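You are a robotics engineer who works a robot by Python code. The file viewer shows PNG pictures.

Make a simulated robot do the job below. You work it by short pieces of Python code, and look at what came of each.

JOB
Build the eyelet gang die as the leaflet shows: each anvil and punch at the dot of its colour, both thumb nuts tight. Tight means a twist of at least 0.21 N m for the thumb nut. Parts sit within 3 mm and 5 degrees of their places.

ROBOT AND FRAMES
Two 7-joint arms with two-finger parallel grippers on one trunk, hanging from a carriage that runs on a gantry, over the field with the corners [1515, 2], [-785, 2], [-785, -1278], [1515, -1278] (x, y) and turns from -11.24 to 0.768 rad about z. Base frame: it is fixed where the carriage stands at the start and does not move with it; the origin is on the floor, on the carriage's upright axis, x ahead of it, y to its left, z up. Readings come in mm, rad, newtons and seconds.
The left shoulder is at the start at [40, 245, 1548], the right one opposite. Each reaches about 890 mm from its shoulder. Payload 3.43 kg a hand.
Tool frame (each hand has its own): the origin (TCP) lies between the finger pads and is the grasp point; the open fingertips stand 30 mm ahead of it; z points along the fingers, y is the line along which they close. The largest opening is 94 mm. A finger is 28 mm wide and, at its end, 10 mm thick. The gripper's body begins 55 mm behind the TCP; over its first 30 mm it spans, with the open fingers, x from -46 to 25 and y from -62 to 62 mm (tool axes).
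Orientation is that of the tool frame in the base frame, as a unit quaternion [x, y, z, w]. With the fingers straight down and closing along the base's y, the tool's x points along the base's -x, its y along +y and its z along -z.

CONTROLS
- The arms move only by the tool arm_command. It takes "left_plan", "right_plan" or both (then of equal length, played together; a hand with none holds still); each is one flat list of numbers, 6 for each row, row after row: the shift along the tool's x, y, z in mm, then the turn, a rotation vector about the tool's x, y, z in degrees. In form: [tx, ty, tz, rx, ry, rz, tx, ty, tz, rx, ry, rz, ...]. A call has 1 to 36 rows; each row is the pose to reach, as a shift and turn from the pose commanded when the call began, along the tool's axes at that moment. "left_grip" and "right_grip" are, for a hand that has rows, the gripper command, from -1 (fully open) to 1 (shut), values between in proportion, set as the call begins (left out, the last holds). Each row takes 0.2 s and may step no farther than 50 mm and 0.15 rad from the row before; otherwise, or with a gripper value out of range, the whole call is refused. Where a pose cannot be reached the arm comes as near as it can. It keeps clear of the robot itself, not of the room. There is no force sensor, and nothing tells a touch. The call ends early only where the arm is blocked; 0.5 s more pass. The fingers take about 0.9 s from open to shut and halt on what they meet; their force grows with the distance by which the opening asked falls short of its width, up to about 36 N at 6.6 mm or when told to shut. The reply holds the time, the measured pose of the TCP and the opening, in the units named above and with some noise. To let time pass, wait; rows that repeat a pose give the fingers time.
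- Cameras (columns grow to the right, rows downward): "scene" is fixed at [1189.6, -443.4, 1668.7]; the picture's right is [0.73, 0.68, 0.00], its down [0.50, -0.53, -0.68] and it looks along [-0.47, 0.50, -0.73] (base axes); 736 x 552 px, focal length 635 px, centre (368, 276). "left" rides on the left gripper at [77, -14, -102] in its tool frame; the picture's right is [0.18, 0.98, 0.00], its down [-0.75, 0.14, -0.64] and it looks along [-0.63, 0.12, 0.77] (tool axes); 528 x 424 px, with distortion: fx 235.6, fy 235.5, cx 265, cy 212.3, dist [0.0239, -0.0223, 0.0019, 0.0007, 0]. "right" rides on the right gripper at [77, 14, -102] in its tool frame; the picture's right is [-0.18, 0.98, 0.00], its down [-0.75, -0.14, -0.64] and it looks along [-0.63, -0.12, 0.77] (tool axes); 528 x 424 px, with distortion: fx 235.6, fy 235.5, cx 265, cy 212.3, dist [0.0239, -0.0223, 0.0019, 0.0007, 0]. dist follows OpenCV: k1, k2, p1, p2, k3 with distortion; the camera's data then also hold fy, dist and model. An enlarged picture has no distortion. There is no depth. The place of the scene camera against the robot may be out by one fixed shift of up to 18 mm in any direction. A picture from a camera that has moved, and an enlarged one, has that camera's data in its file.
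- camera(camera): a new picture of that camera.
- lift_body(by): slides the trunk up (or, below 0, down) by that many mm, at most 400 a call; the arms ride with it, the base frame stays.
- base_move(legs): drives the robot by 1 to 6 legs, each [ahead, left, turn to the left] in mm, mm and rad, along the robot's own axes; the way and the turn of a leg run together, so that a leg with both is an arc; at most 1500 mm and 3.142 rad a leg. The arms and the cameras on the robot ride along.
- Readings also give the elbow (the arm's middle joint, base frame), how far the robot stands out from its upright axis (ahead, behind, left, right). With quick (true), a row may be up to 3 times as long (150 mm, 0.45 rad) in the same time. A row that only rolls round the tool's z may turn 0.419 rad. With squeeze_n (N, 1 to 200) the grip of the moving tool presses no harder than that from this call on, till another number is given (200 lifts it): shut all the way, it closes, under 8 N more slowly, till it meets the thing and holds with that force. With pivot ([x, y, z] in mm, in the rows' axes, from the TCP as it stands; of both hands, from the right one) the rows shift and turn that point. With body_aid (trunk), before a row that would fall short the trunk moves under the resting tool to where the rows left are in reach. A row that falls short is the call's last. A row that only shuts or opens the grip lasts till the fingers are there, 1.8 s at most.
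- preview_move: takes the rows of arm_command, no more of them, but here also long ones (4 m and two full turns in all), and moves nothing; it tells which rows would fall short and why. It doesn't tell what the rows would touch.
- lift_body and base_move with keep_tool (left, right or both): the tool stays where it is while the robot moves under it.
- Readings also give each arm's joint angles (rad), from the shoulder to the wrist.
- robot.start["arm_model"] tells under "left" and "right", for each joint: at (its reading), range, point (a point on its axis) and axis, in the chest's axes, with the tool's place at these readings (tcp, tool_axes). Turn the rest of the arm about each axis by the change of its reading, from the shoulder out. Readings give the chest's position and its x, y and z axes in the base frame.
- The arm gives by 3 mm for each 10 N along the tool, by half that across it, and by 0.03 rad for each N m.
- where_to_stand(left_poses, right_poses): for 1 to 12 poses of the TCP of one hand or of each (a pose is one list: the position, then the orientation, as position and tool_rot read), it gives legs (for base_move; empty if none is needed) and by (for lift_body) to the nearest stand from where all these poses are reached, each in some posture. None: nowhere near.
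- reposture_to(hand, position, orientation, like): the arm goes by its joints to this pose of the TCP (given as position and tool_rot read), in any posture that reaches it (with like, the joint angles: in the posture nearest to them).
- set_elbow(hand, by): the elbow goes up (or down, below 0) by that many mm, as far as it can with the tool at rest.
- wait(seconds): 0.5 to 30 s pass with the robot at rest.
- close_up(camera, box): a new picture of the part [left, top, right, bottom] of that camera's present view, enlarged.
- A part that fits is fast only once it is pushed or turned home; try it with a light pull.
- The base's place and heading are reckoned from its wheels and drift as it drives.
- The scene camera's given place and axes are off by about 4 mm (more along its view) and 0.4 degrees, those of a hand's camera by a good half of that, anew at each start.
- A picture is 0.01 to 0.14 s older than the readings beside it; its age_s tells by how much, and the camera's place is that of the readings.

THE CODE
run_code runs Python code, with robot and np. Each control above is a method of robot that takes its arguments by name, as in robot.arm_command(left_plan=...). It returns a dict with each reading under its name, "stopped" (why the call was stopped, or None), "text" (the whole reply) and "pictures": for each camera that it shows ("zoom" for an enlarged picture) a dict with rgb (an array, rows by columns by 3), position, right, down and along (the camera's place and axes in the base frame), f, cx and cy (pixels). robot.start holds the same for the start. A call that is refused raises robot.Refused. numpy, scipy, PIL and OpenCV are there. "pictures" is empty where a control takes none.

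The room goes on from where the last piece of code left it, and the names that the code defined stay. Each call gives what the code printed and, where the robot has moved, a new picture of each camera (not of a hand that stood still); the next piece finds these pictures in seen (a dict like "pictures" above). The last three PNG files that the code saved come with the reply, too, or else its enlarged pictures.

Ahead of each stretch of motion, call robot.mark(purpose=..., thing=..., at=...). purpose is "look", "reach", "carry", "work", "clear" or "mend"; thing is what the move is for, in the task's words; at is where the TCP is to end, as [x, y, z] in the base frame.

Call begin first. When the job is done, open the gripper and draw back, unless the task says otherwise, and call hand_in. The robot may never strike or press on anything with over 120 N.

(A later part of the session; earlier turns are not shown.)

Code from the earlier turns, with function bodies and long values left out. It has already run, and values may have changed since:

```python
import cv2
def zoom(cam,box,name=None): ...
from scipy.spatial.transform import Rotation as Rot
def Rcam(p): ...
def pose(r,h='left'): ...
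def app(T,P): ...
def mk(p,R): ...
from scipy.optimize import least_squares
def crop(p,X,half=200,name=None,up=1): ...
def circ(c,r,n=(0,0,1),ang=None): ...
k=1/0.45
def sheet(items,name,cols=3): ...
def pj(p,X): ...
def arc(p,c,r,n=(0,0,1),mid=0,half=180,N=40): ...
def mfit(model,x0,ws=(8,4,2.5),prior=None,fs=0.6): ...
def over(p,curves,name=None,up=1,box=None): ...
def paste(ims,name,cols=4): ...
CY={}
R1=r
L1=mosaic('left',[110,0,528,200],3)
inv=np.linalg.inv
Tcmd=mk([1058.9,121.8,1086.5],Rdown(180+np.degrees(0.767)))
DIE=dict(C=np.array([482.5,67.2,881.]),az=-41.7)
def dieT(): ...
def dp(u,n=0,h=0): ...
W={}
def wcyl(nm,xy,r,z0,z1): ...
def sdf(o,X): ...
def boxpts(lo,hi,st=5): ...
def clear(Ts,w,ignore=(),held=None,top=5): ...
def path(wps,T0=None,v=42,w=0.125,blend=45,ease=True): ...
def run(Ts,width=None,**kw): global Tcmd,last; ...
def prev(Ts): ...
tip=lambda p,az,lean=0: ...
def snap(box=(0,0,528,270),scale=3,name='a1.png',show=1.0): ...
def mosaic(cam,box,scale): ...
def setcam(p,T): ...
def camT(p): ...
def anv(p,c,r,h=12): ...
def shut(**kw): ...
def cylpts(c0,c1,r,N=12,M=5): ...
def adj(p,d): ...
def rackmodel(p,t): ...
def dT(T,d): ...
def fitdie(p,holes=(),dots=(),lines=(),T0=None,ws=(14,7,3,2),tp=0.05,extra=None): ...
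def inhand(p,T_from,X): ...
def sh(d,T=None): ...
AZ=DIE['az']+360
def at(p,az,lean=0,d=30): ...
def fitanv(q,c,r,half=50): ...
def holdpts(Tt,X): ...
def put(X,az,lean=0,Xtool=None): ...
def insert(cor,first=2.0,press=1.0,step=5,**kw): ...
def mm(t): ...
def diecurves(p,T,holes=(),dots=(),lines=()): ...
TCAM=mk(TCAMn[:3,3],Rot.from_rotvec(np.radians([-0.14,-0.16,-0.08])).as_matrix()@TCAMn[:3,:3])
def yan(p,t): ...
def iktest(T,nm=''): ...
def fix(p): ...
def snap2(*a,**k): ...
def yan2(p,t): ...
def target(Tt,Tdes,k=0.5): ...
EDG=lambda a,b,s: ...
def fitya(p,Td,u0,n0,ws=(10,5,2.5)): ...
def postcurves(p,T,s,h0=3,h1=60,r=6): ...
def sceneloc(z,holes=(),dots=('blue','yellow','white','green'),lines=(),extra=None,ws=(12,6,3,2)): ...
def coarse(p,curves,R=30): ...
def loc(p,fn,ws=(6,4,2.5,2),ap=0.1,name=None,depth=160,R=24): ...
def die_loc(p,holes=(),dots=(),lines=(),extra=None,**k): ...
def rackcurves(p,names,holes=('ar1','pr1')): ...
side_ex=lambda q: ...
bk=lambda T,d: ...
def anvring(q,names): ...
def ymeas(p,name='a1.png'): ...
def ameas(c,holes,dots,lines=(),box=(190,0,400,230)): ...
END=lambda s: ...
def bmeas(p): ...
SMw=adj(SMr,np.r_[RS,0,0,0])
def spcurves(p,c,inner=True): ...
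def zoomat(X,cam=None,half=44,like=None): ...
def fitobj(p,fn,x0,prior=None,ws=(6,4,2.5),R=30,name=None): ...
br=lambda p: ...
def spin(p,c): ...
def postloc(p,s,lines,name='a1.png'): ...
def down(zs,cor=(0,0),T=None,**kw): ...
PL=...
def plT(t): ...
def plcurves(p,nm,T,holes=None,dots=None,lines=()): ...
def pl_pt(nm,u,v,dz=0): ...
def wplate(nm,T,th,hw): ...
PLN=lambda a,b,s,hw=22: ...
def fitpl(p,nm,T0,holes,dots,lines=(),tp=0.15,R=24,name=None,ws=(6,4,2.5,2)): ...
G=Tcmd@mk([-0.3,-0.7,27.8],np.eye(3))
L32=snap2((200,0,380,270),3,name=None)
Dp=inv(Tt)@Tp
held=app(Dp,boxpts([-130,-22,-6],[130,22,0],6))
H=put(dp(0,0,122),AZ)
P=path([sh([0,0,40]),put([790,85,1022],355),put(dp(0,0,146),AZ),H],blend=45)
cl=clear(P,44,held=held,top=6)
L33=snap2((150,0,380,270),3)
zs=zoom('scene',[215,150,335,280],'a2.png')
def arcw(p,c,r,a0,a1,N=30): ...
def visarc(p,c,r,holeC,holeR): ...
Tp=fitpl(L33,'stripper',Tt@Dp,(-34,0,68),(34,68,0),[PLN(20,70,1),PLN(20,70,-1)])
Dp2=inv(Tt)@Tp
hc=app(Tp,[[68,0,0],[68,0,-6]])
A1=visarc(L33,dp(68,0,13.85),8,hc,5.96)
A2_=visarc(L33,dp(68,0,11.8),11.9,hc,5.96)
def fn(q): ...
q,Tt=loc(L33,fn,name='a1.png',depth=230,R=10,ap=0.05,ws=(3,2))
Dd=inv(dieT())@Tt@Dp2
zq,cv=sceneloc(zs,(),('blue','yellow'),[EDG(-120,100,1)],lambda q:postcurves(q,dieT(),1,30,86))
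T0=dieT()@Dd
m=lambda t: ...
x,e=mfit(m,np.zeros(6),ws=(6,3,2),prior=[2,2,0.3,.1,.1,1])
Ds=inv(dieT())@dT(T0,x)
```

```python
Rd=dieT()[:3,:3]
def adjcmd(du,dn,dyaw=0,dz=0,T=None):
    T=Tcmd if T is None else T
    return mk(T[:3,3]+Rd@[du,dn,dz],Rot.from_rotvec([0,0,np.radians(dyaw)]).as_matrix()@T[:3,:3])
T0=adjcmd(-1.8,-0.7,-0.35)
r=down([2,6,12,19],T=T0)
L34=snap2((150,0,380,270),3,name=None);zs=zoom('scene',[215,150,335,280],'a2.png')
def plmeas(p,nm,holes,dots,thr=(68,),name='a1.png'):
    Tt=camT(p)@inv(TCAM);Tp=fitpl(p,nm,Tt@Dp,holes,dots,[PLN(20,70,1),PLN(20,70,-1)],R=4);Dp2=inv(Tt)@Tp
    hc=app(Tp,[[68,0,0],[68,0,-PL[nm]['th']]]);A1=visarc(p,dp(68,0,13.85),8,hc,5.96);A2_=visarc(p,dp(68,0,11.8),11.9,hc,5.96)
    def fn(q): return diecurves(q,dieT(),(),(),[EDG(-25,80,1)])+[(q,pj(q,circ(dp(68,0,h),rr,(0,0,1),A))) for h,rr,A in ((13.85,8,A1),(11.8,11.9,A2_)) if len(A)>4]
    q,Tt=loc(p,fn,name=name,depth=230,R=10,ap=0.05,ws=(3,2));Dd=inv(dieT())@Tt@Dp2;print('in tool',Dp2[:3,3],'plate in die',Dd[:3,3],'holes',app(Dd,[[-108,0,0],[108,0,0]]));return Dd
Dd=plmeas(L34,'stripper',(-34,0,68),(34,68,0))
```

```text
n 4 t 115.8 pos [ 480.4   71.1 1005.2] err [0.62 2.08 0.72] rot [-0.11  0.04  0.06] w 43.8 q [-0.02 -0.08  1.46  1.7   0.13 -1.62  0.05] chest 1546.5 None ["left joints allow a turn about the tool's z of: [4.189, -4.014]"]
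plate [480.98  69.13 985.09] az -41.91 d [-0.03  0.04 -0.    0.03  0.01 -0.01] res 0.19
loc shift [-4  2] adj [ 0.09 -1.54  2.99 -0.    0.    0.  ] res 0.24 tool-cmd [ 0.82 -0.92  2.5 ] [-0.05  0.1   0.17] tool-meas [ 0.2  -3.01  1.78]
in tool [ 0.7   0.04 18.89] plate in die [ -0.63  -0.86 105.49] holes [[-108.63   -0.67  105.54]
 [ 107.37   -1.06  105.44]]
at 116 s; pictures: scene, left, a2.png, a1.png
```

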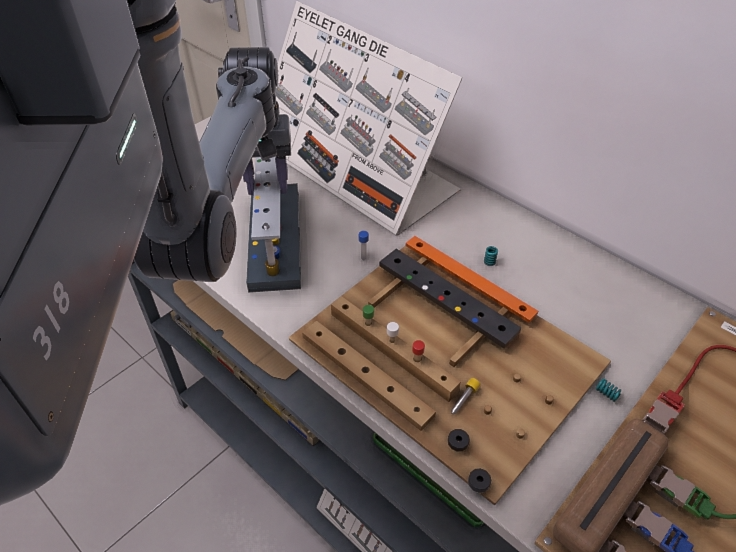

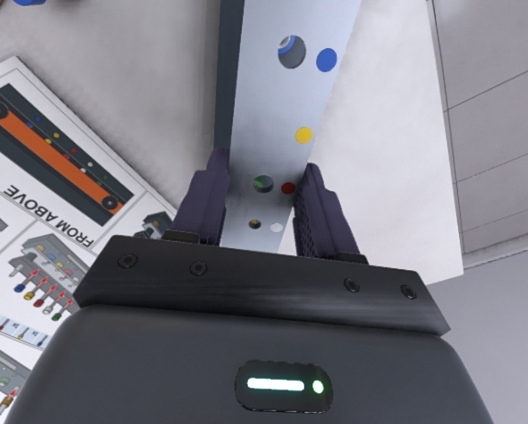

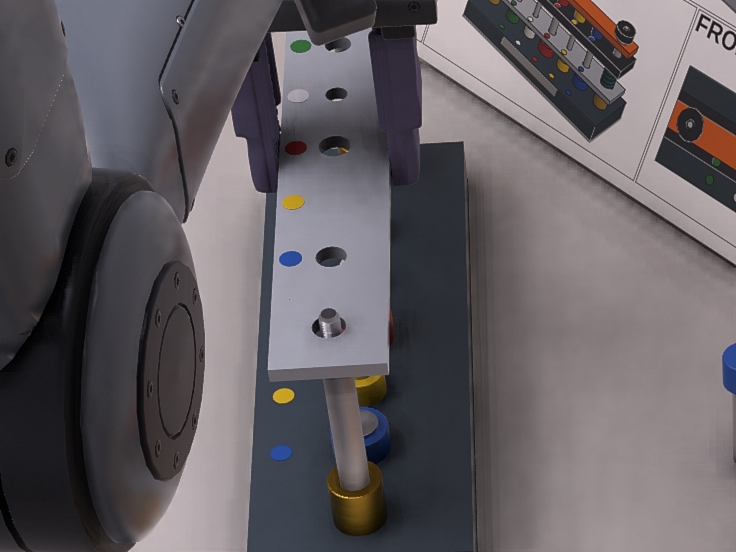

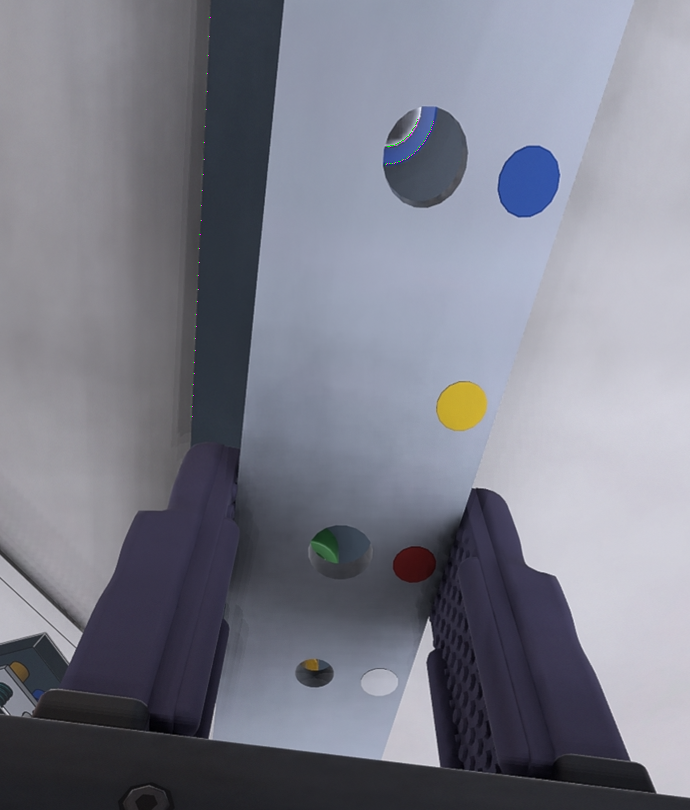

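```python
T0=adjcmd(0.4,0.5,0.05)
r=down([4,8,12,17],T=T0)
if r['left_position'][2]-Tcmd[2,3]<3.5:
    r=down([26,40,55,66,73,76.5],T=T0)
    L35=snap2((150,0,420,270),3,name=None)
    q,Tt=die_loc(L35,(),('blue','yellow'),[EDG(-10,70,-1),EDG(-10,70,1)],name='a1.png')
    Tp=fitpl(q,'stripper',Tt@Dp,(-34,0,68),(34,68,0),[PLN(20,70,1),PLN(20,70,-1)],R=4);print(app(inv(dieT())@Tp,[[-108,0,0],[108,0,0]]))
    zs=zoom('scene',[215,170,335,290],'a2.png')
```

```text
n 4 t 116.8 pos [480.1  68.2 987.7] err [-0.31 -0.93  0.22] rot [-0.11  0.04  0.05] w 43.8 q [-0.01 -0.08  1.47  1.66  0.13 -1.58  0.05] chest 1546.4 None ["left joints allow a turn about the tool's z of: [4.363, -4.189]"]
n 6 t 118.2 pos [481.4  69.2 930. ] err [0.99 0.07 2.02] rot [-0.25 -0.02  0.05] w 43.8 q [ 0.01 -0.05  1.49  1.46  0.12 -1.42  0.04] chest 1546.7 None ["left joints allow a turn about the tool's z of: [5.934, -4.887]"]
loc shift [-2  2] adj [-0.24 -0.63 -0.7  -0.02 -0.01 -0.1 ] res 0.11 tool-cmd [ 0.74 -0.62  1.73] [-0.17 -0.05  0.11] tool-meas [-0.25 -0.7  -0.28]
plate [481.69  67.93 910.89] az -41.9 d [ 0.01  0.02  0.06  0.09  0.17 -0.  ] res 0.16
[[-108.39    0.01   28.27]
 [ 107.61   -0.37   28.32]]
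at 118 s; pictures: scene, left, a1.png, a2.png
```

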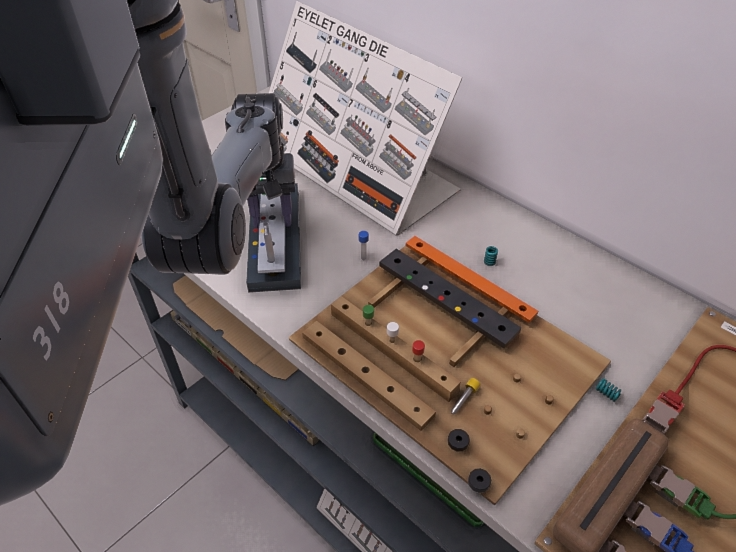

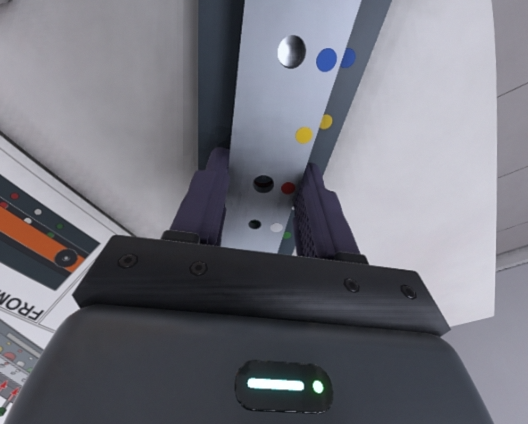

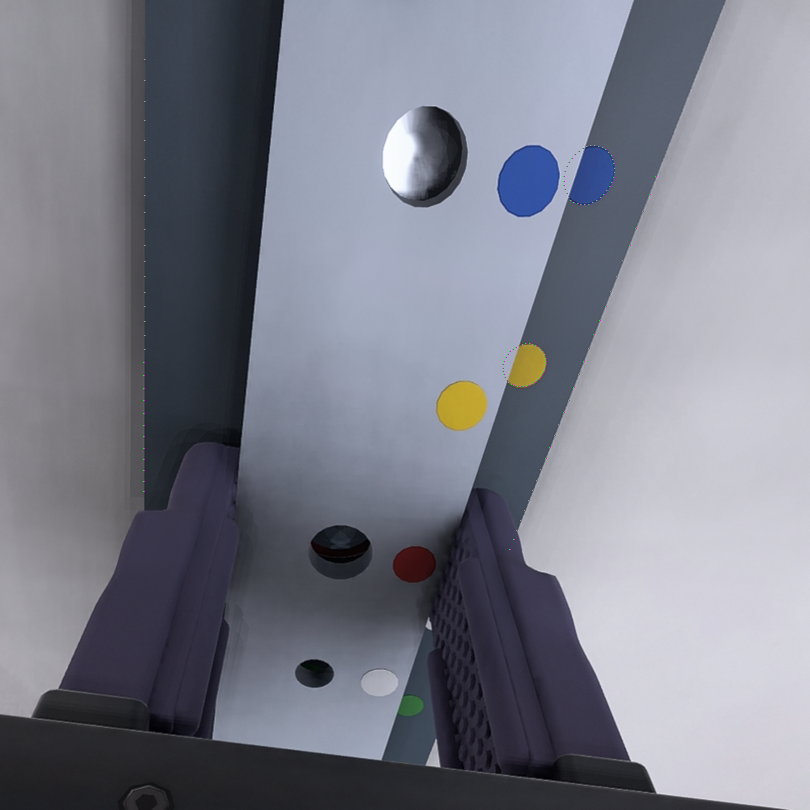

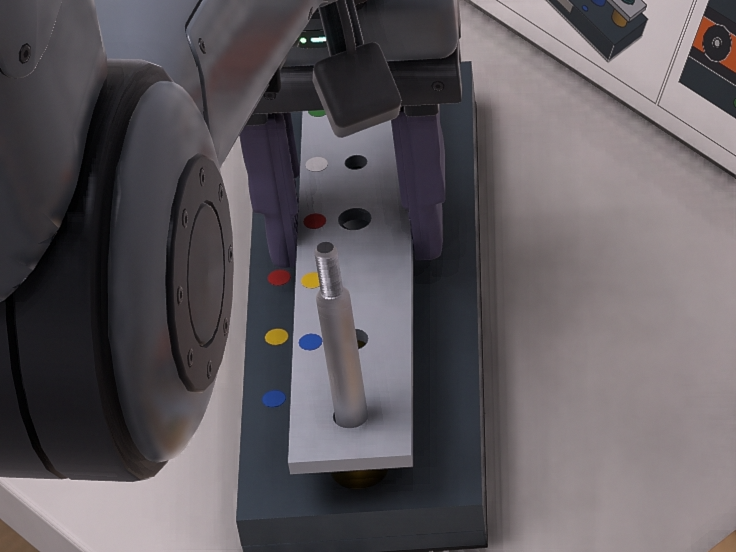

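```python
PL['stripper']['T']=dieT()@mk([0,0,28],np.eye(3));wplate('stripper',PL['stripper']['T'],6,22)
L1f=fix(L1);L1f['Tcmd']=L1f['Tm']=pose(R1)
q1,_=loc(L1f,lambda q:plcurves(q,'black',PL['black']['T'],(68,108),())+plcurves(q,'orange',PL['orange']['T'],(108,))+[(q,arc(q,CY['sp2w']+[-0.8,-2.5,22],6.65))],depth=330,R=14)
cA=crop(SMw,(704*k,340*k),80,up=3);cB=crop(SMw,(1023*k,703*k),100,up=2.4);cC=crop(q1,(1205,272),60,up=4);cD=crop(q1,(470,454),60,up=4)
sheet([cA,cB,cC,cD],'a1.png',2)
```

```text
loc shift [-2 -2] adj [0.29 0.66 0.88 0.02 0.02 0.03] res 0.1 tool-cmd [-0.64  0.27  0.22] [ 0.02 -0.03  0.14] tool-meas [-0.64  0.27  0.22]
at 118 s; pictures: a1.png
```

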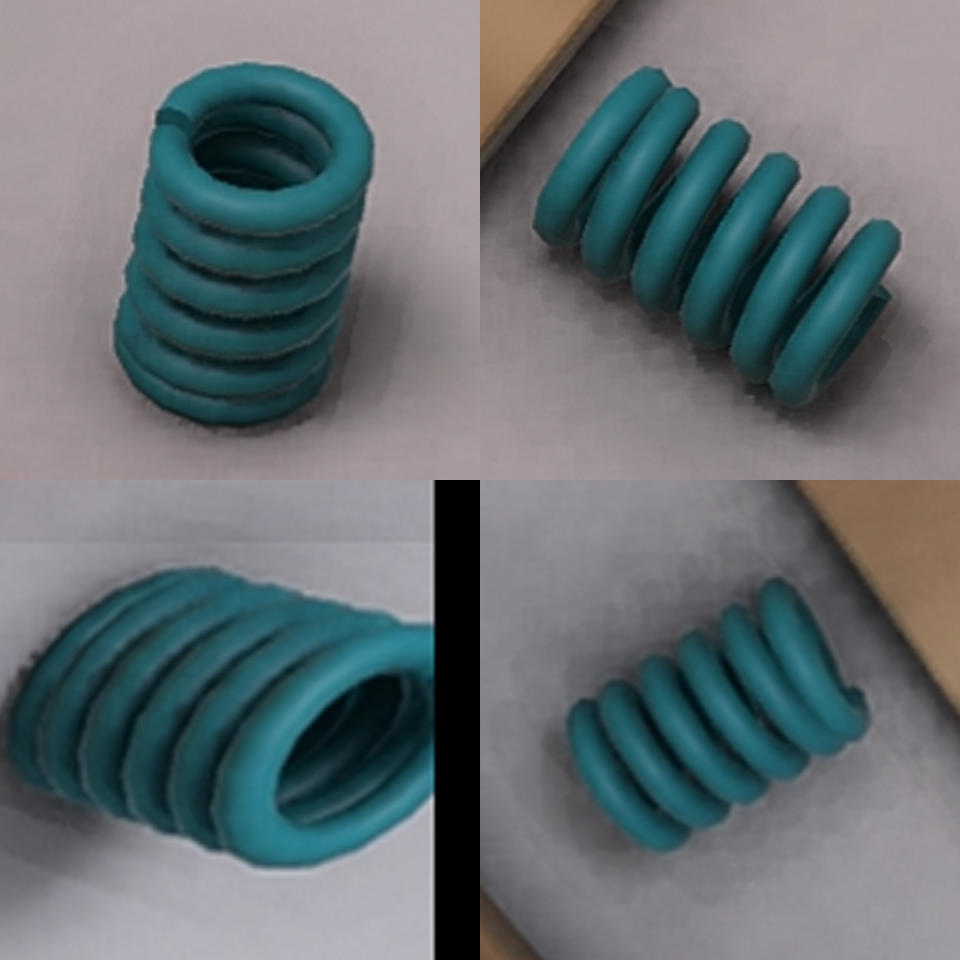

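```python
def tealmask(p):
    hsv=cv2.cvtColor(p['rgb'],cv2.COLOR_RGB2HSV);m=((hsv[...,0]>82)&(hsv[...,0]<104)&(hsv[...,1]>110)&(hsv[...,2]>18)).astype(np.uint8)
    m=cv2.morphologyEx(m,cv2.MORPH_OPEN,np.ones((3,3)));m=cv2.morphologyEx(m,cv2.MORPH_CLOSE,np.ones((7,7)))
    n,l,st,_=cv2.connectedComponentsWithStats(m);return l==1+st[1:,4].argmax()
DIRS=np.c_[np.cos(np.radians(np.arange(0,360,5))),np.sin(np.radians(np.arange(0,360,5)))]
def supp(uv): return (uv@DIRS.T).max(0)
def maskpts(m): y,x=np.nonzero(m);return cv2.convexHull(np.c_[x,y].astype(np.int32))[:,0].astype(float)
def sprpts(c,a,R,L,w=2.0):
    a=np.array(a,float)/np.linalg.norm(a);o=[]
    for ph in np.radians([0,22,45,68,90]):
        for s in (1,-1): o.append(circ(np.array(c)+s*a*(L/2-w+w*np.sin(ph)),R-w+w*np.cos(ph),a))
    return np.concatenate(o)
def fithull(ps,fn,x0,sel=None,prior=None,masks=None):
    S=[supp(maskpts(tealmask(p) if masks is None else masks[i])) for i,p in enumerate(ps)];x0=np.array(x0,float)
    def f(t):
        r=[((supp(pj(p,fn(t)))-s)*((np.array(fn(t)[0])-p['position'])@Rcam(p)[:,2])/p['f'])[slice(None) if sel is None or sel[i] is None else sel[i]] for i,(p,s) in enumerate(zip(ps,S))]
        if prior is not None: r.append(0.3*(t-x0)/np.array(prior))
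        return np.concatenate(r)
    s=least_squares(f,x0,loss='soft_l1',f_scale=0.3);print('hull',s.x,'res',np.median(np.abs(s.fun)).round(2));return s.x
fS=lambda t:sprpts([t[0],t[1],t[4]+t[3]/2],[0,0,1],t[2],t[3])
xs=fithull([cA,cC],fS,[807,287,10.5,30,859.5],sel=[None,DIRS[:,0]<0.2],prior=[10,10,10,10,1])
fL=lambda t:sprpts([t[0],t[1],t[5]+t[2]],[np.cos(t[4]),np.sin(t[4]),0],t[2],t[3])
xl=fithull([cB,cD],fL,[1097,182,10.5,30,0.2,859.5],prior=[10,10,10,10,1,1]);print(np.degrees(xl[4]))
hullc=lambda p,X:[(p,cv2.convexHull(pj(p,X).astype(np.float32))[:,0])]
paste([over(p,hullc(p,X)) for p,X in ((cA,fS(xs)),(cC,fS(xs)),(cB,fL(xl)),(cD,fL(xl)))],'a1.png',2)
```

```text
hull [808.33 288.    10.47  31.63 861.16] res 0.04
hull [1097.01  182.65   10.1    30.69   -0.04  861.58] res 0.17
-2.263933057713881
at 118 s; pictures: a1.png
```

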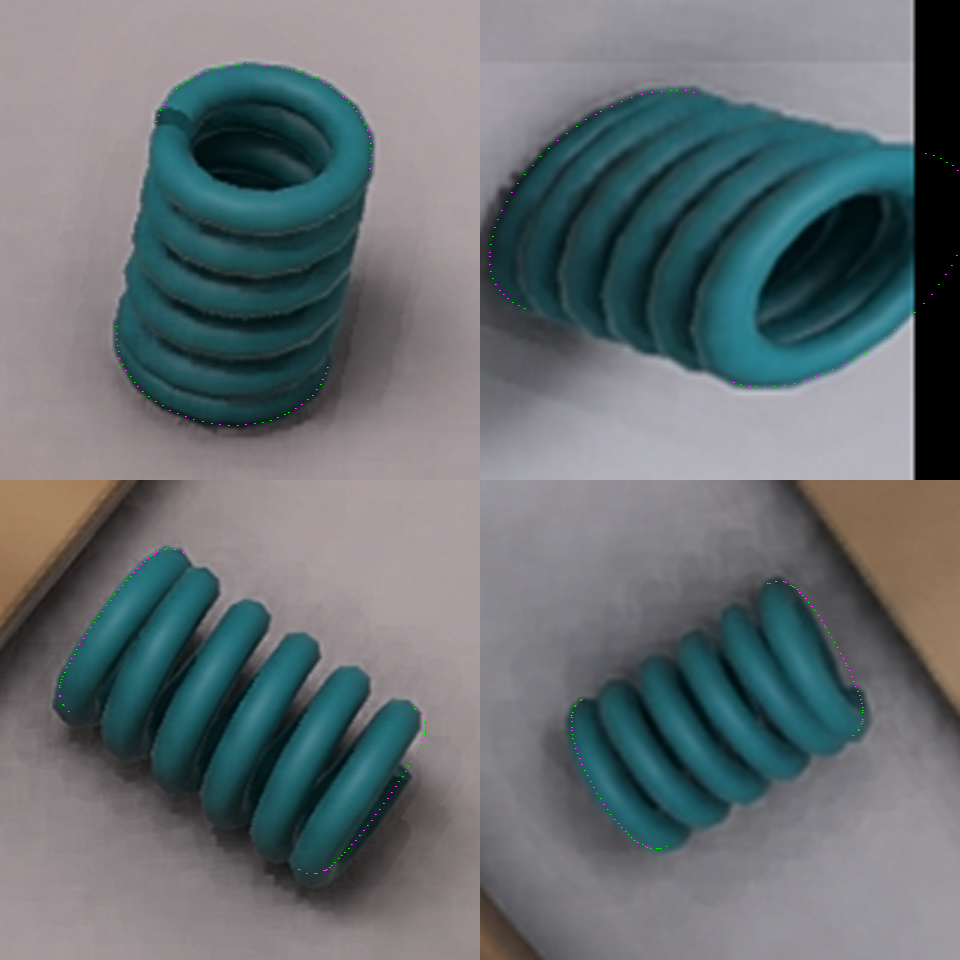

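```python
SS=np.array([808.3,288,860.5]);wcyl('springS',SS,10.5,860,892.5);SL=np.array([1097,182.6,870.7]);W['springL']=('b',SL-[16,10.5,10.5],SL+[16,10.5,10.5],np.eye(4))
Gs=at(SS+[0,0,21],265,-15,24);Hs=sh([0,0,30],Gs)
P=path([sh([0,0,85]),tip([690,150,985],290,-8),sh([0,-8,70],Gs),Hs],blend=45);cl=clear(P,56,top=6);print(len(P),cl,clear([Gs],40))
Xt=app(inv(Gs),SS)[0]
P2=path([sh([0,-10,90],Gs),put([640,140,1020],285,-15),put(dp(-108,0,138),305,-15),put(dp(-108,0,114),305,-15),put(dp(-108,0,28),305,-15)],T0=Gs);print(clear(P2,21,ignore=('springS',)))
prev(P+[Gs]+P2)
```

```text
14 [(9.7, 'fing', 'stripper', 0), (21.3, 'fing', 'springS', 13), (26.3, 'fing', 'a_red', 0), (32.9, 'fing', 'a_white', 0), (34.0, 'fing', 'a_yellow', 0), (35.8, 'fing', 'base', 0)] [(9.5, 'fing', 'springS', 0), (12.8, 'fing', 'table', 0), (39.7, 'fing', 'tray', 0), (41.4, 'fing', 'orange', 0), (65.7, 'body', 'springS', 0)]
[(4.5, 'fing', 'farpost', 14), (6.5, 'fing', 'fartip', 14), (11.8, 'fing', 'stripper', 16), (18.2, 'body', 'fartip', 16), (18.3, 'fing', 'spF', 16)]
preview: every row is in reach
at 118 s; pictures: scene
```

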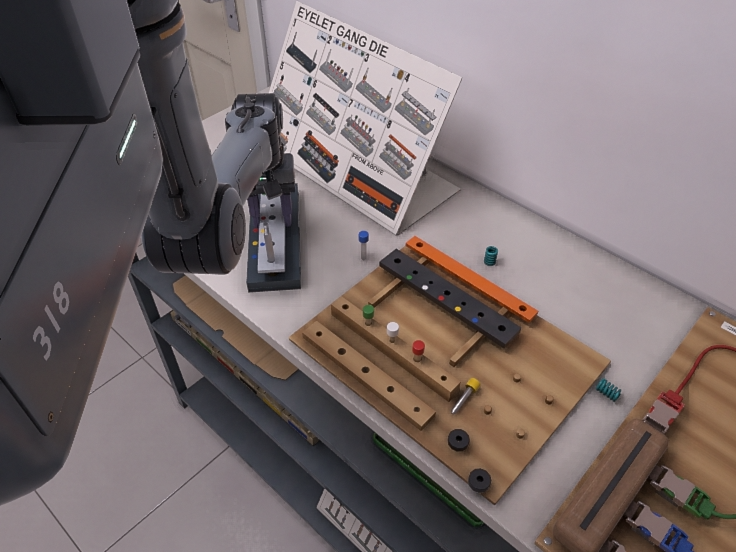

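```python
robot.mark(purpose='clear',thing='light stripper plate',at=P[2][:3,3].tolist())
run([Tcmd],width=54)
robot.mark(purpose='reach',thing='spring',at=Gs[:3,3].tolist())
run(P)
zz=snap2((221,110,309,180),6,name=None);Tt=camT(zz)@inv(TCAM)
fS=lambda t:sprpts([t[0],t[1],t[2]+15.85],[0,0,1],10.47,31.7)
x=fithull([zz],fS,SS,prior=[5,5,1]);over(zz,hullc(zz,fS(x)),'a1.png');d_=app(inv(Tt),x+[0,0,21])[0];print('in tool',d_,'tool-cmd',Tt[:3,3]-Tcmd[:3,3])
```

```text
n 1 t 119.0 pos [480.6  70.6 927. ] err [ 0.19  1.47 -0.98] rot [-0.25 -0.02  0.05] w 53.9 q [ 0.01 -0.05  1.49  1.45  0.12 -1.41  0.04] chest 1546.4 None ["left joints allow a turn about the tool's z of: [5.934, -4.887]"]
n 14 t 122.3 pos [807.8 282.2 935.1] err [0.04 0.39 0.42] rot [0.23 0.22 0.12] w 53.9 q [ 0.16  0.17  0.53  1.13 -0.03 -1.09  0.21] chest 1546.4 None ["left joints allow a turn about the tool's z of: [5.76, -5.236]"]
hull [810.08 288.36 860.96] res 0.05
in tool [ 7.78 -0.86 52.26] tool-cmd [ 1.07  0.45 -0.25]
at 122 s; pictures: scene, left, a1.png
```

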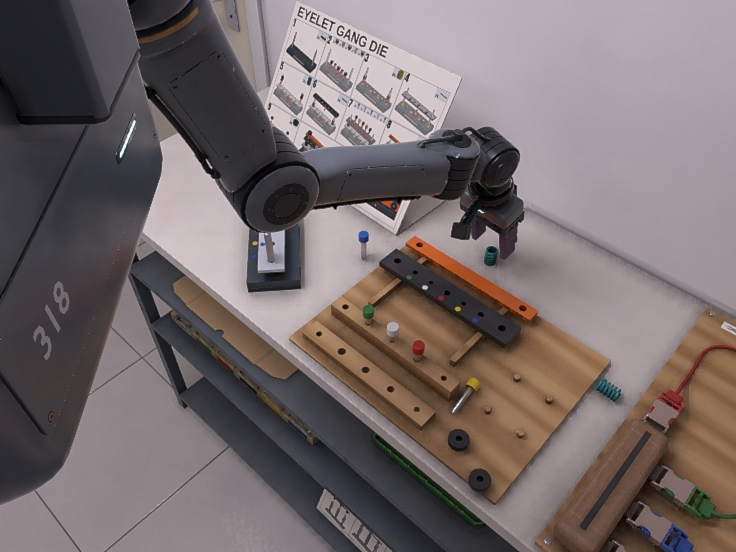

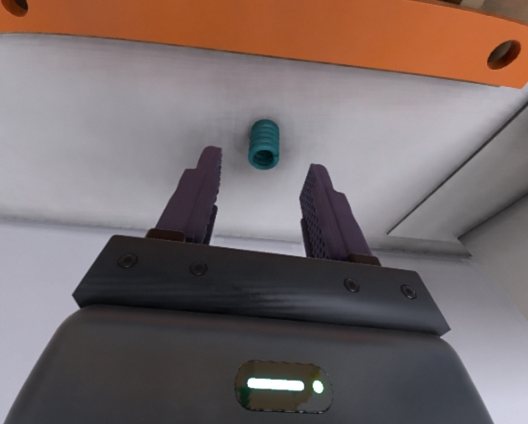

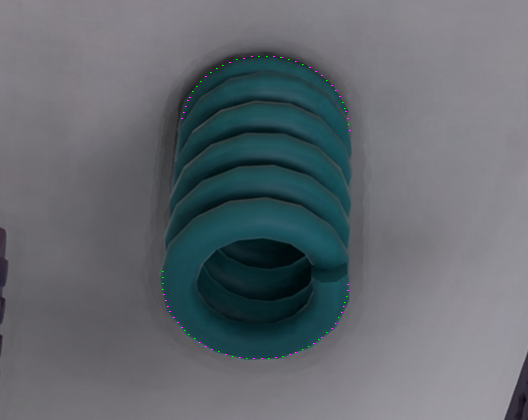

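```python
W.pop('springS');G=Tcmd@mk(d_-[0,0,24],np.eye(3));run(path([G],v=25),width=36);shut()
p=snap2((221,135,309,205),6,name=None);Tt=camT(p)@inv(TCAM)
selv=np.abs(DIRS@np.array([-0.12,0.99]))>0.6
Xa=fithull([p],fS,app(Tt,[0,0,24])[0]-[0,0,21],sel=[selv],prior=[1,1,1]);over(p,hullc(p,fS(Xa)),'a1.png');Tfrom=camT(p);Xt=app(inv(Tt),Xa)[0];print(Xt,app(inv(Tt),Xa+[0,0,21]))
held=holdpts(Tt,cylpts(Xa,Xa+[0,0,32],10.5))
H=put(dp(-108,0,115),300,-15)
P=path([sh([0,-10,90]),put([640,140,1020],285,-15),put(dp(-106,0,138),300,-15),H],blend=45);cl=clear(P,20,held=held,top=4);print(len(P),cl);assert cl[0][0]>3 and last['left_width']>17
robot.mark(purpose='carry',thing='spring',at=put(dp(-108,0,28),300,-15)[:3,3].tolist())
run(P)
L36=snap2((170,0,400,220),3.5,name='a2.png')
```

```text
n 3 t 123.3 pos [808.3 282.8 905.6] err [-0.3   1.27  0.23] rot [-0.03 -0.17  0.07] w 35.7 q [ 0.2   0.19  0.52  0.99 -0.03 -1.    0.21] chest 1546.4 None ["left joints allow a turn about the tool's z of: [5.934, -5.236]"]
n 1 t 124.0 pos [808.3 282.9 905.6] err [-0.3   1.37  0.23] rot [-0.03 -0.17  0.07] w 19.2 q [ 0.2   0.19  0.52  0.99 -0.03 -1.    0.21] chest 1546.4 None ["left joints allow a turn about the tool's z of: [5.934, -5.236]"]
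hull [809.09 288.83 860.17] res 0.07
[ 5.08  0.34 46.35] [[-0.28  0.28 26.05]]
15 [(7.6, 'held', 'fartip', 14), (20.4, 'held', 'table', 0), (20.6, 'fing', 'fartip', 14), (23.4, 'held', 'farpost', 14)]
n 15 t 127.5 pos [ 404.5  132.1 1042.9] err [-0.93 -1.72 -0.79] rot [ 0.13  0.06 -0.06] w 19.2 q [ 0.06  0.06  1.63  1.64 -0.13 -1.44 -0.19] chest 1546.4 None ["left joints allow a turn about the tool's z of: [4.887, -6.109]"]
at 127 s; pictures: scene, left, a1.png, a2.png
```

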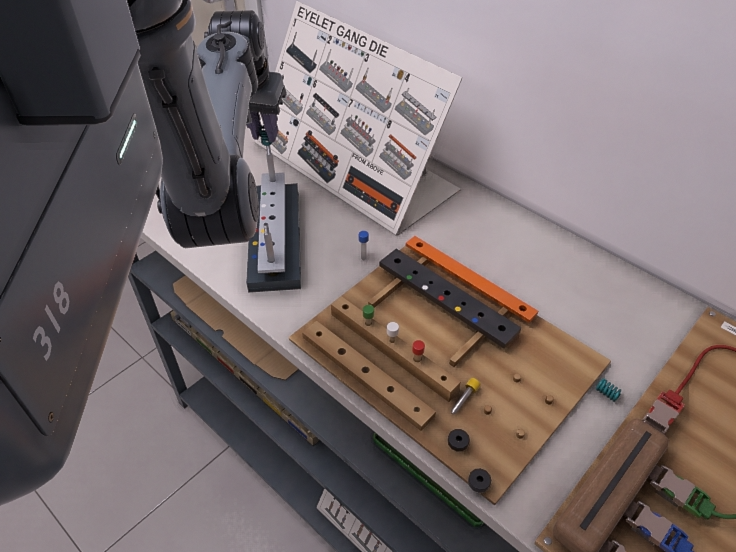

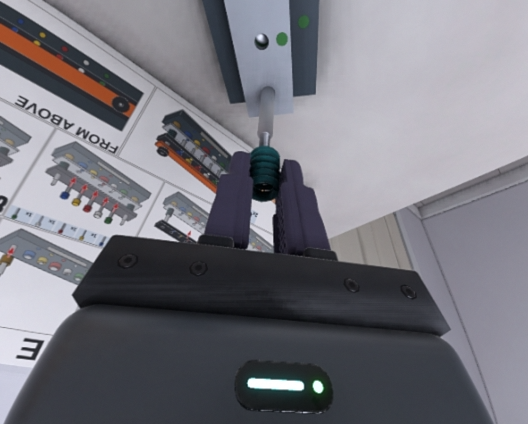

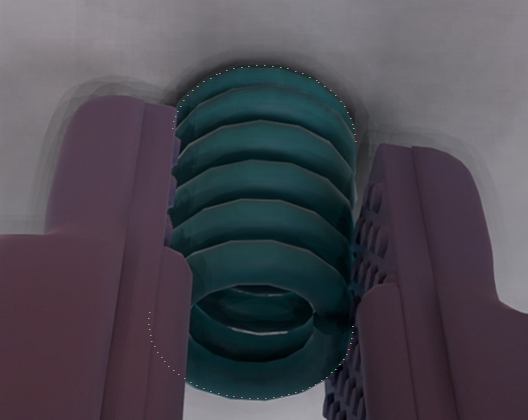

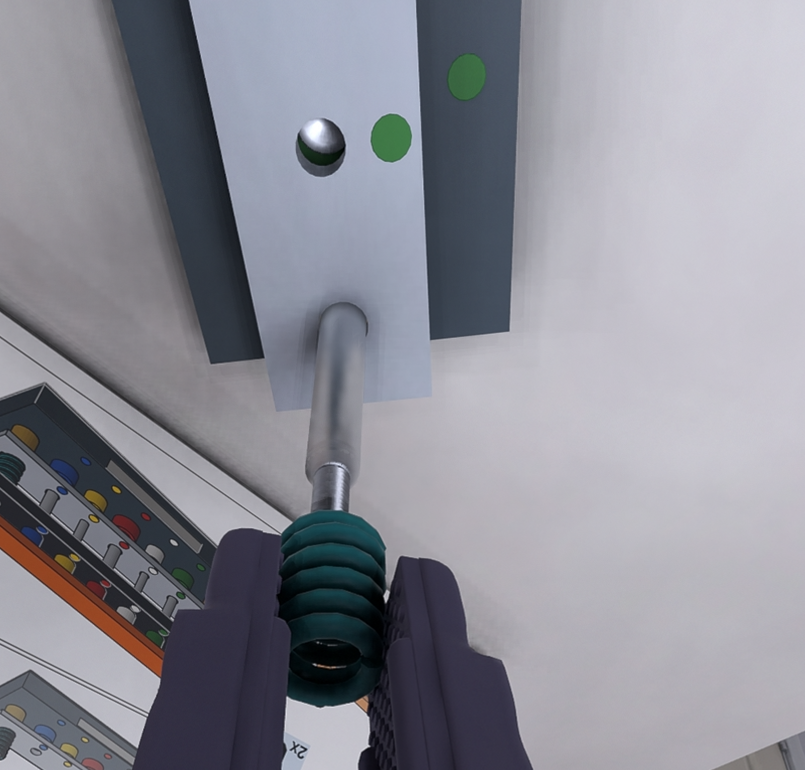

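```python
q,Tt=die_loc(L36,(),('green',),[EDG(-128,-62,-1),EDG(-128,-62,1),((-130,-43,0),(-130,-25,0)),((-130,43,0),(-130,31,0))],lambda q:postcurves(q,dieT(),-1,45,86),name='a2.png',depth=220)
zz=zoomat(inhand(q,Tfrom,Xa)+[0,0,16],like=q);Xn=inhand(q,Tfrom,Xa)
def sprcurves(p,c,L=31.7):
    c=np.array(c,float);o=p['position']-(c+[0,0,L/2]);el=np.arctan2(o[2],np.hypot(*o[:2]))
    w=2.0;return [(p,arc(p,c+[0,0,w-w*np.cos(el)],8.47+w*np.sin(el),mid=0,half=40)),(p,arc(p,c+[0,0,L-w+w*np.cos(el)],8.47+w*np.sin(el),mid=180,half=40))]
x=fithull([zz],fS,Xn,sel=[np.abs(DIRS@np.array([-0.12,0.99]))>0.75],prior=[2,2,2]);print(app(inv(dieT()),Xn),app(inv(dieT()),x),app(inv(Tt),x+[0,0,21]))
zb=dict(zz);zb['rgb']=np.array(br(zz));over(zb,hullc(zb,fS(x)),'a1.png',up=1.5)
zs=zoom('scene',[235,110,325,180],'a3.png')
```

```text
loc shift [-4  4] adj [-0.9  -1.36 -0.64  0.02 -0.11 -0.13] res 0.08 tool-cmd [ 0.01 -2.21 -0.61] [ 0.19  0.07 -0.02] tool-meas [ 0.93 -0.49  0.18]
hull [389.12 155.07 970.42] res 0.27
[[-106.67   -1.56  114.42]] [[-127.48    3.08   87.82]] [[-13.93   2.45  57.32]]
at 127 s; pictures: a2.png, a1.png, a3.png
```

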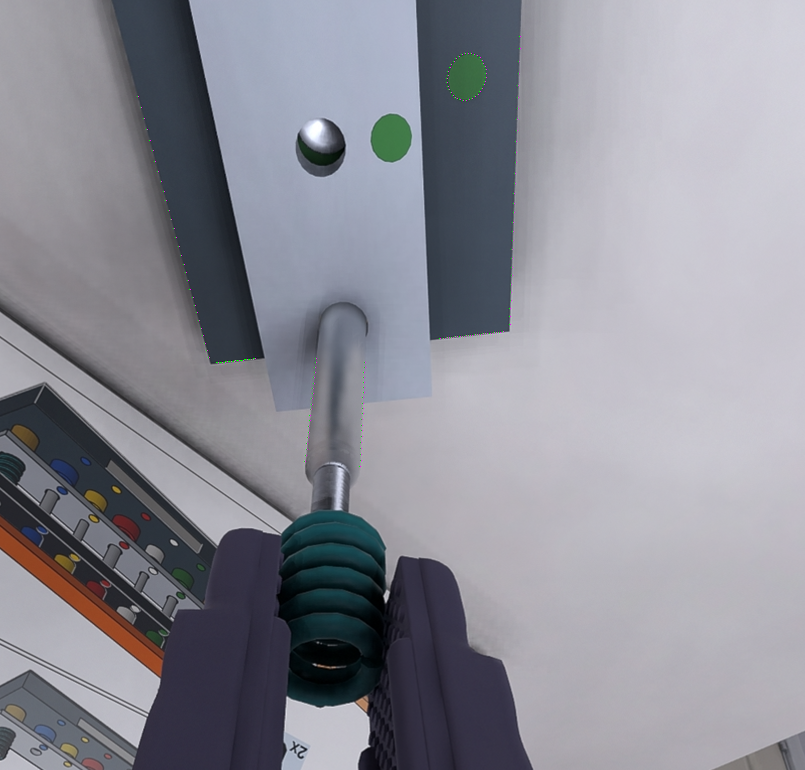

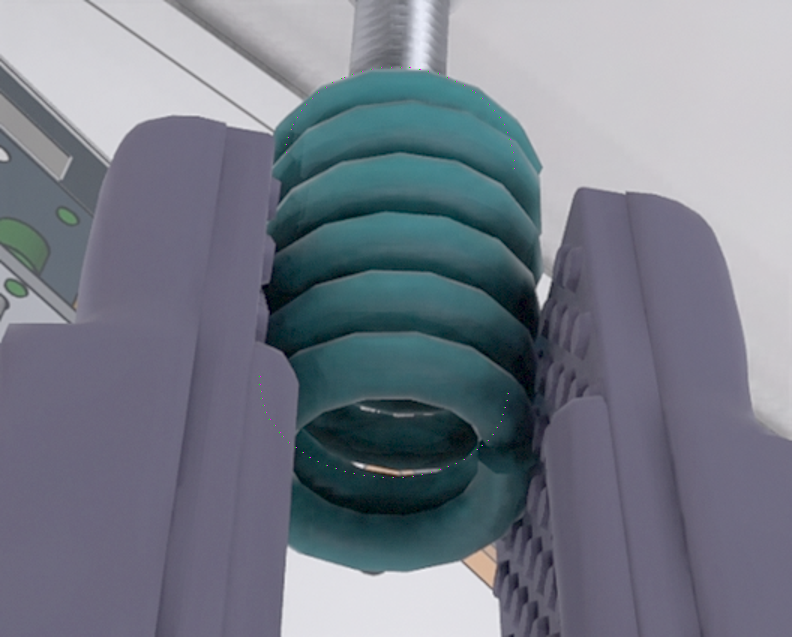

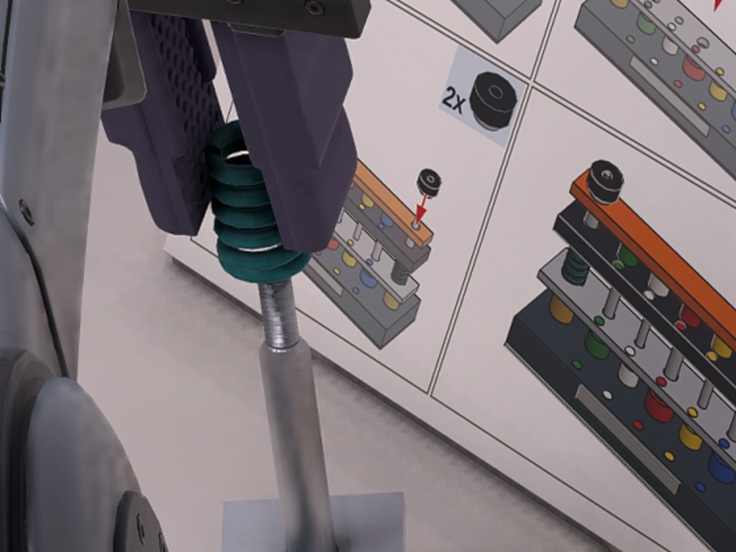

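```python
T0=adjcmd(-1.7,1.6)
r=down([2,7,14,20],T=T0)
L37=snap2((170,0,400,220),3.5,name=None)
q,Tt=die_loc(L37,(),('green',),[EDG(-128,-62,-1),EDG(-128,-62,1),((-130,-43,0),(-130,-25,0)),((-130,43,0),(-130,31,0))],lambda q:postcurves(q,dieT(),-1,45,80),depth=220)
Xn=inhand(q,Tfrom,Xa);print(app(inv(dieT()),Xn))
zz=zoomat(Xn+[0,0,16],like=q);zb=dict(zz);zb['rgb']=np.array(br(zz))
x=fitobj(zb,sprcurves,Xn,prior=[2,2,2],R=5);print(app(inv(dieT()),x),app(inv(Tt),x+[0,0,21]))
over(zb,sprcurves(zb,x)+[(zb,arc(zb,dp(-108,0,111),3))],'a1.png',up=1.5)
zs=zoom('scene',[235,110,325,180],'a3.png')
```

```text
n 4 t 128.6 pos [ 406.7  136.  1023.6] err [ 1.47 -0.14 -0.09] rot [ 0.13  0.06 -0.06] w 19.2 q [ 0.05  0.07  1.62  1.58 -0.12 -1.39 -0.18] chest 1546.4 None ["left joints allow a turn about the tool's z of: [5.061, -6.109]"]
loc shift [-12  -1] adj [-1.57 -2.09  1.63 -0.01 -0.   -0.05] res 0.11 tool-cmd [-0.11 -0.78  1.2 ] [ 0.18  0.03 -0.02] tool-meas [-1.59 -0.63  1.29]
[[-109.38    1.04   96.22]]
fit [401.85 141.06 979.43] shift [-2  0] res 0.4
[[-108.66    1.13   96.83]] [[ 0.07  0.01 25.32]]
at 129 s; pictures: scene, left, a1.png, a3.png
```

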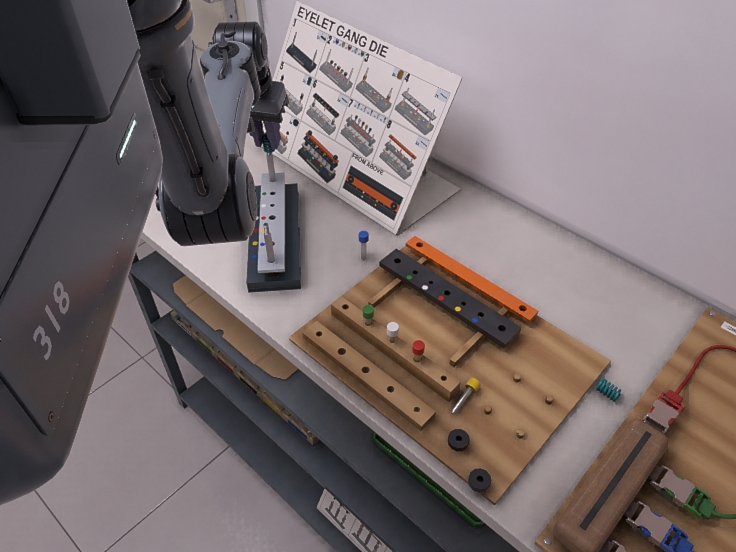

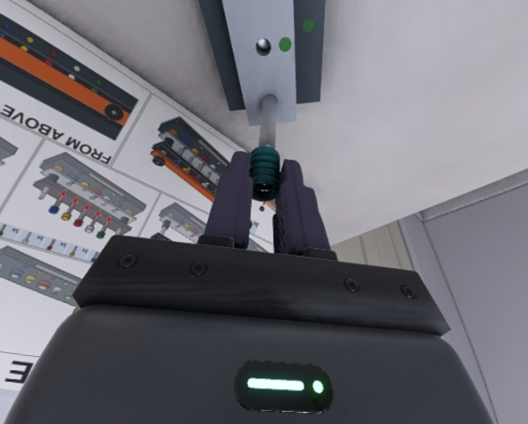

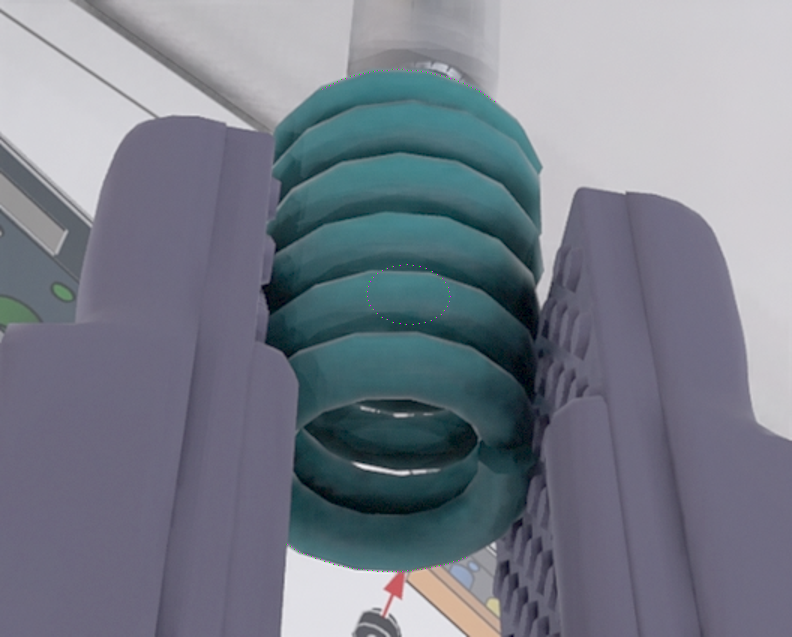

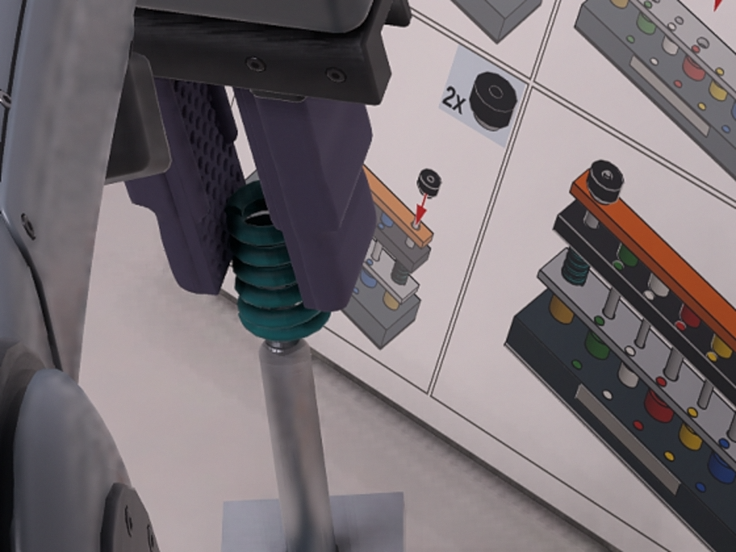

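```python
T0=adjcmd(0.5,-0.9)
r=down([3,7,11,16],T=T0)
if r['left_position'][2]-Tcmd[2,3]<3.5:
    r=down([25,38,51,61,67,69.6],T=T0)
    L38=snap2((170,0,400,220),3,name=None)
    q,Tt=die_loc(L38,(),('green',),[EDG(-110,-62,-1),EDG(-110,-62,1)],lambda q:plcurves(q,'stripper',PL['stripper']['T'],(-68,-34),(-68,-34)),depth=160,name='a1.png')
    print(app(inv(dieT()),inhand(q,Tfrom,Xa)))
    zs=zoom('scene',[235,130,325,200],'a3.png')
```

```text
n 4 t 129.8 pos [ 405.2  134.4 1006.6] err [ 0.2  -0.74 -1.09] rot [-0.03  0.02 -0.06] w 19.2 q [ 0.05  0.07  1.62  1.53 -0.12 -1.34 -0.18] chest 1546.4 None ["left joints allow a turn about the tool's z of: [5.061, -5.585]"]
n 6 t 131.1 pos [404.4 136.5 957. ] err [-0.6   1.36  2.91] rot [-0.03  0.02 -0.06] w 19.2 q [ 0.03  0.09  1.61  1.37 -0.1  -1.2  -0.18] chest 1546.6 None ["left joints allow a turn about the tool's z of: [5.76, -5.236]"]
loc shift [-8  6] adj [ 0.59 -1.82 -1.21  0.23  0.5   0.08] res 0.29 tool-cmd [ 0.81 -1.35  3.14] [0.26 0.44 0.12] tool-meas [ 1.41 -2.71  0.23]
[[-108.11    0.14   28.6 ]]
at 131 s; pictures: scene, left, a1.png, a3.png
```

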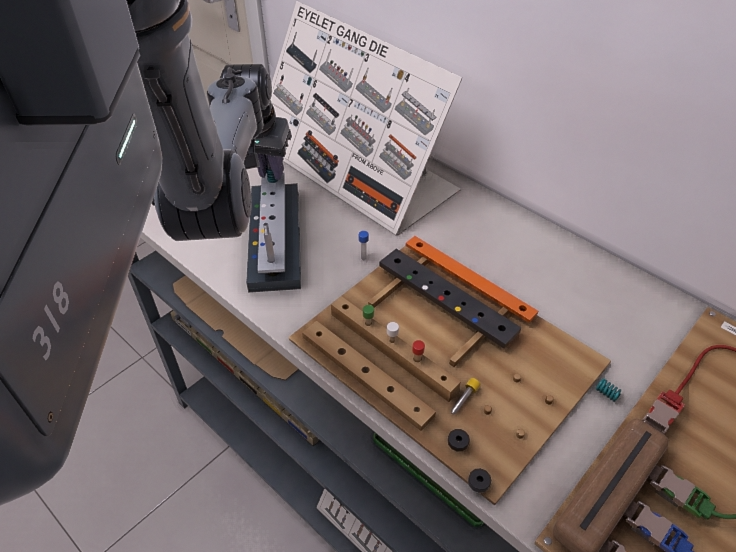

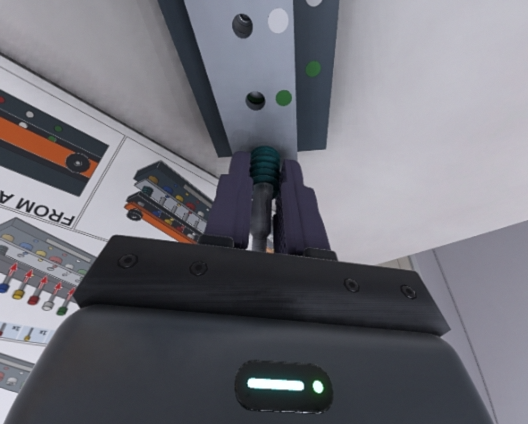

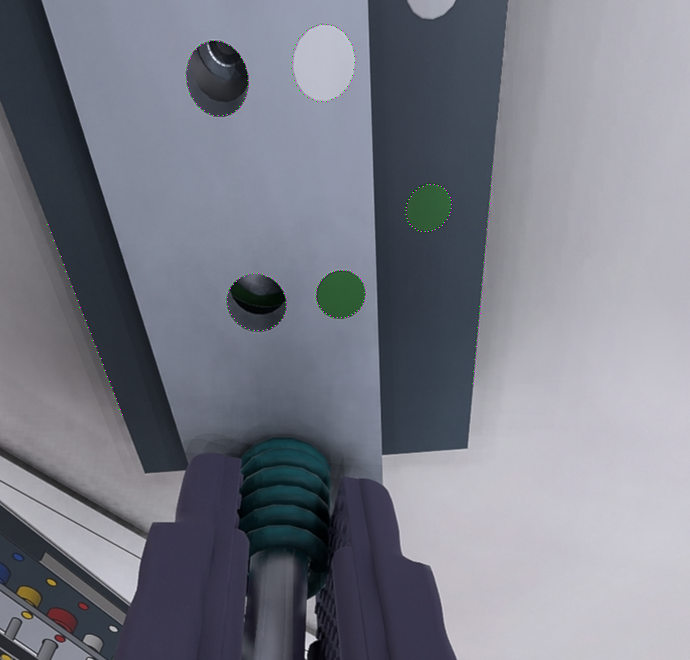

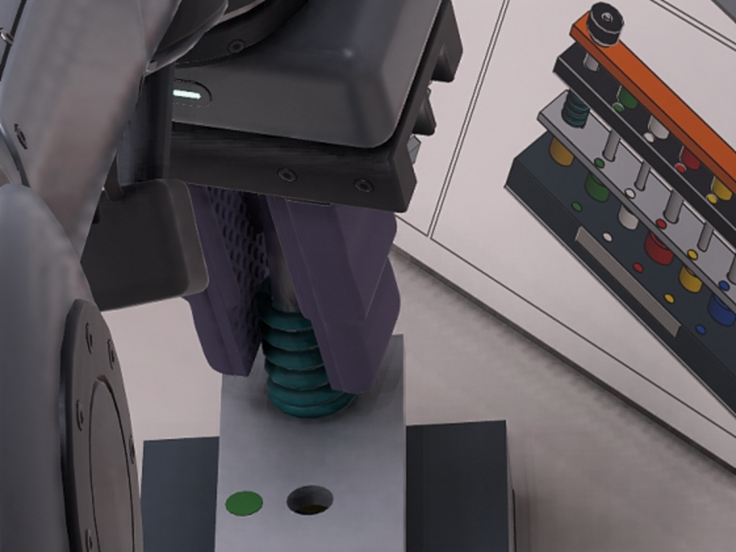

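```python
wcyl('sprF',dp(-108),10.5,910.6,942.6)
Gl=tip(SL+[2.5,0,-0.3],178,-35);Hl=bk(Gl,30)
P=path([sh([6,-10,92]),tip([760,130,1015],245,-25),sh([-25,0,45],Hl),Hl],blend=50);cl=clear(P,38,top=5);print(len(P),cl,clear([Gl],38))
Xt=app(inv(Gl),SL+[16,0,0])[0];held=app(inv(Gl),cylpts(SL-[16,0,0],SL+[16,0,0],10.5))
for az in (178,200,225):
    P2=path([sh([-8,0,70],Gl),put([830,110,1000],(178+az)/2,15),put(dp(108,4,138),az,55),put(dp(108,0,114),az,55),put(dp(108,0,28),az,55)],T0=Gl);print(az,len(P2),clear(P2,21,ignore=('springL',),top=6))
    prev(P[::2]+[Gl]+P2)
```

```text
23 [(8.2, 'fing', 'sprF', 0), (12.3, 'fing', 'farpost', 0), (13.3, 'fing', 'springL', 22), (13.7, 'fing', 'fartip', 1), (20.0, 'fing', 'tray', 22)] [(3.4, 'fing', 'table', 0), (7.9, 'fing', 'springL', 0), (9.2, 'fing', 'tray', 0), (24.4, 'cam', 'black', 0), (28.0, 'fing', 'board', 0)]
178 19 [(2.8, 'fing', 'stripper', 18), (4.0, 'fing', 'nearpost', 16), (6.0, 'fing', 'neartip', 16), (8.9, 'fing', 'spN', 18), (20.2, 'fing', 'tray', 0), (24.0, 'fing', 'table', 0)]
preview: every row is in reach
200 19 [(2.8, 'fing', 'stripper', 18), (4.0, 'fing', 'nearpost', 16), (6.0, 'fing', 'neartip', 16), (8.9, 'fing', 'spN', 18), (20.3, 'fing', 'tray', 0), (24.1, 'fing', 'table', 0)]
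preview: every row is in reach
225 20 [(2.8, 'fing', 'stripper', 19), (4.0, 'fing', 'nearpost', 17), (6.0, 'fing', 'neartip', 17), (8.9, 'fing', 'spN', 19), (19.6, 'fing', 'a_blue', 19), (20.1, 'fing', 'tray', 0)]
preview: every row is in reach
at 131 s; pictures: scene
```

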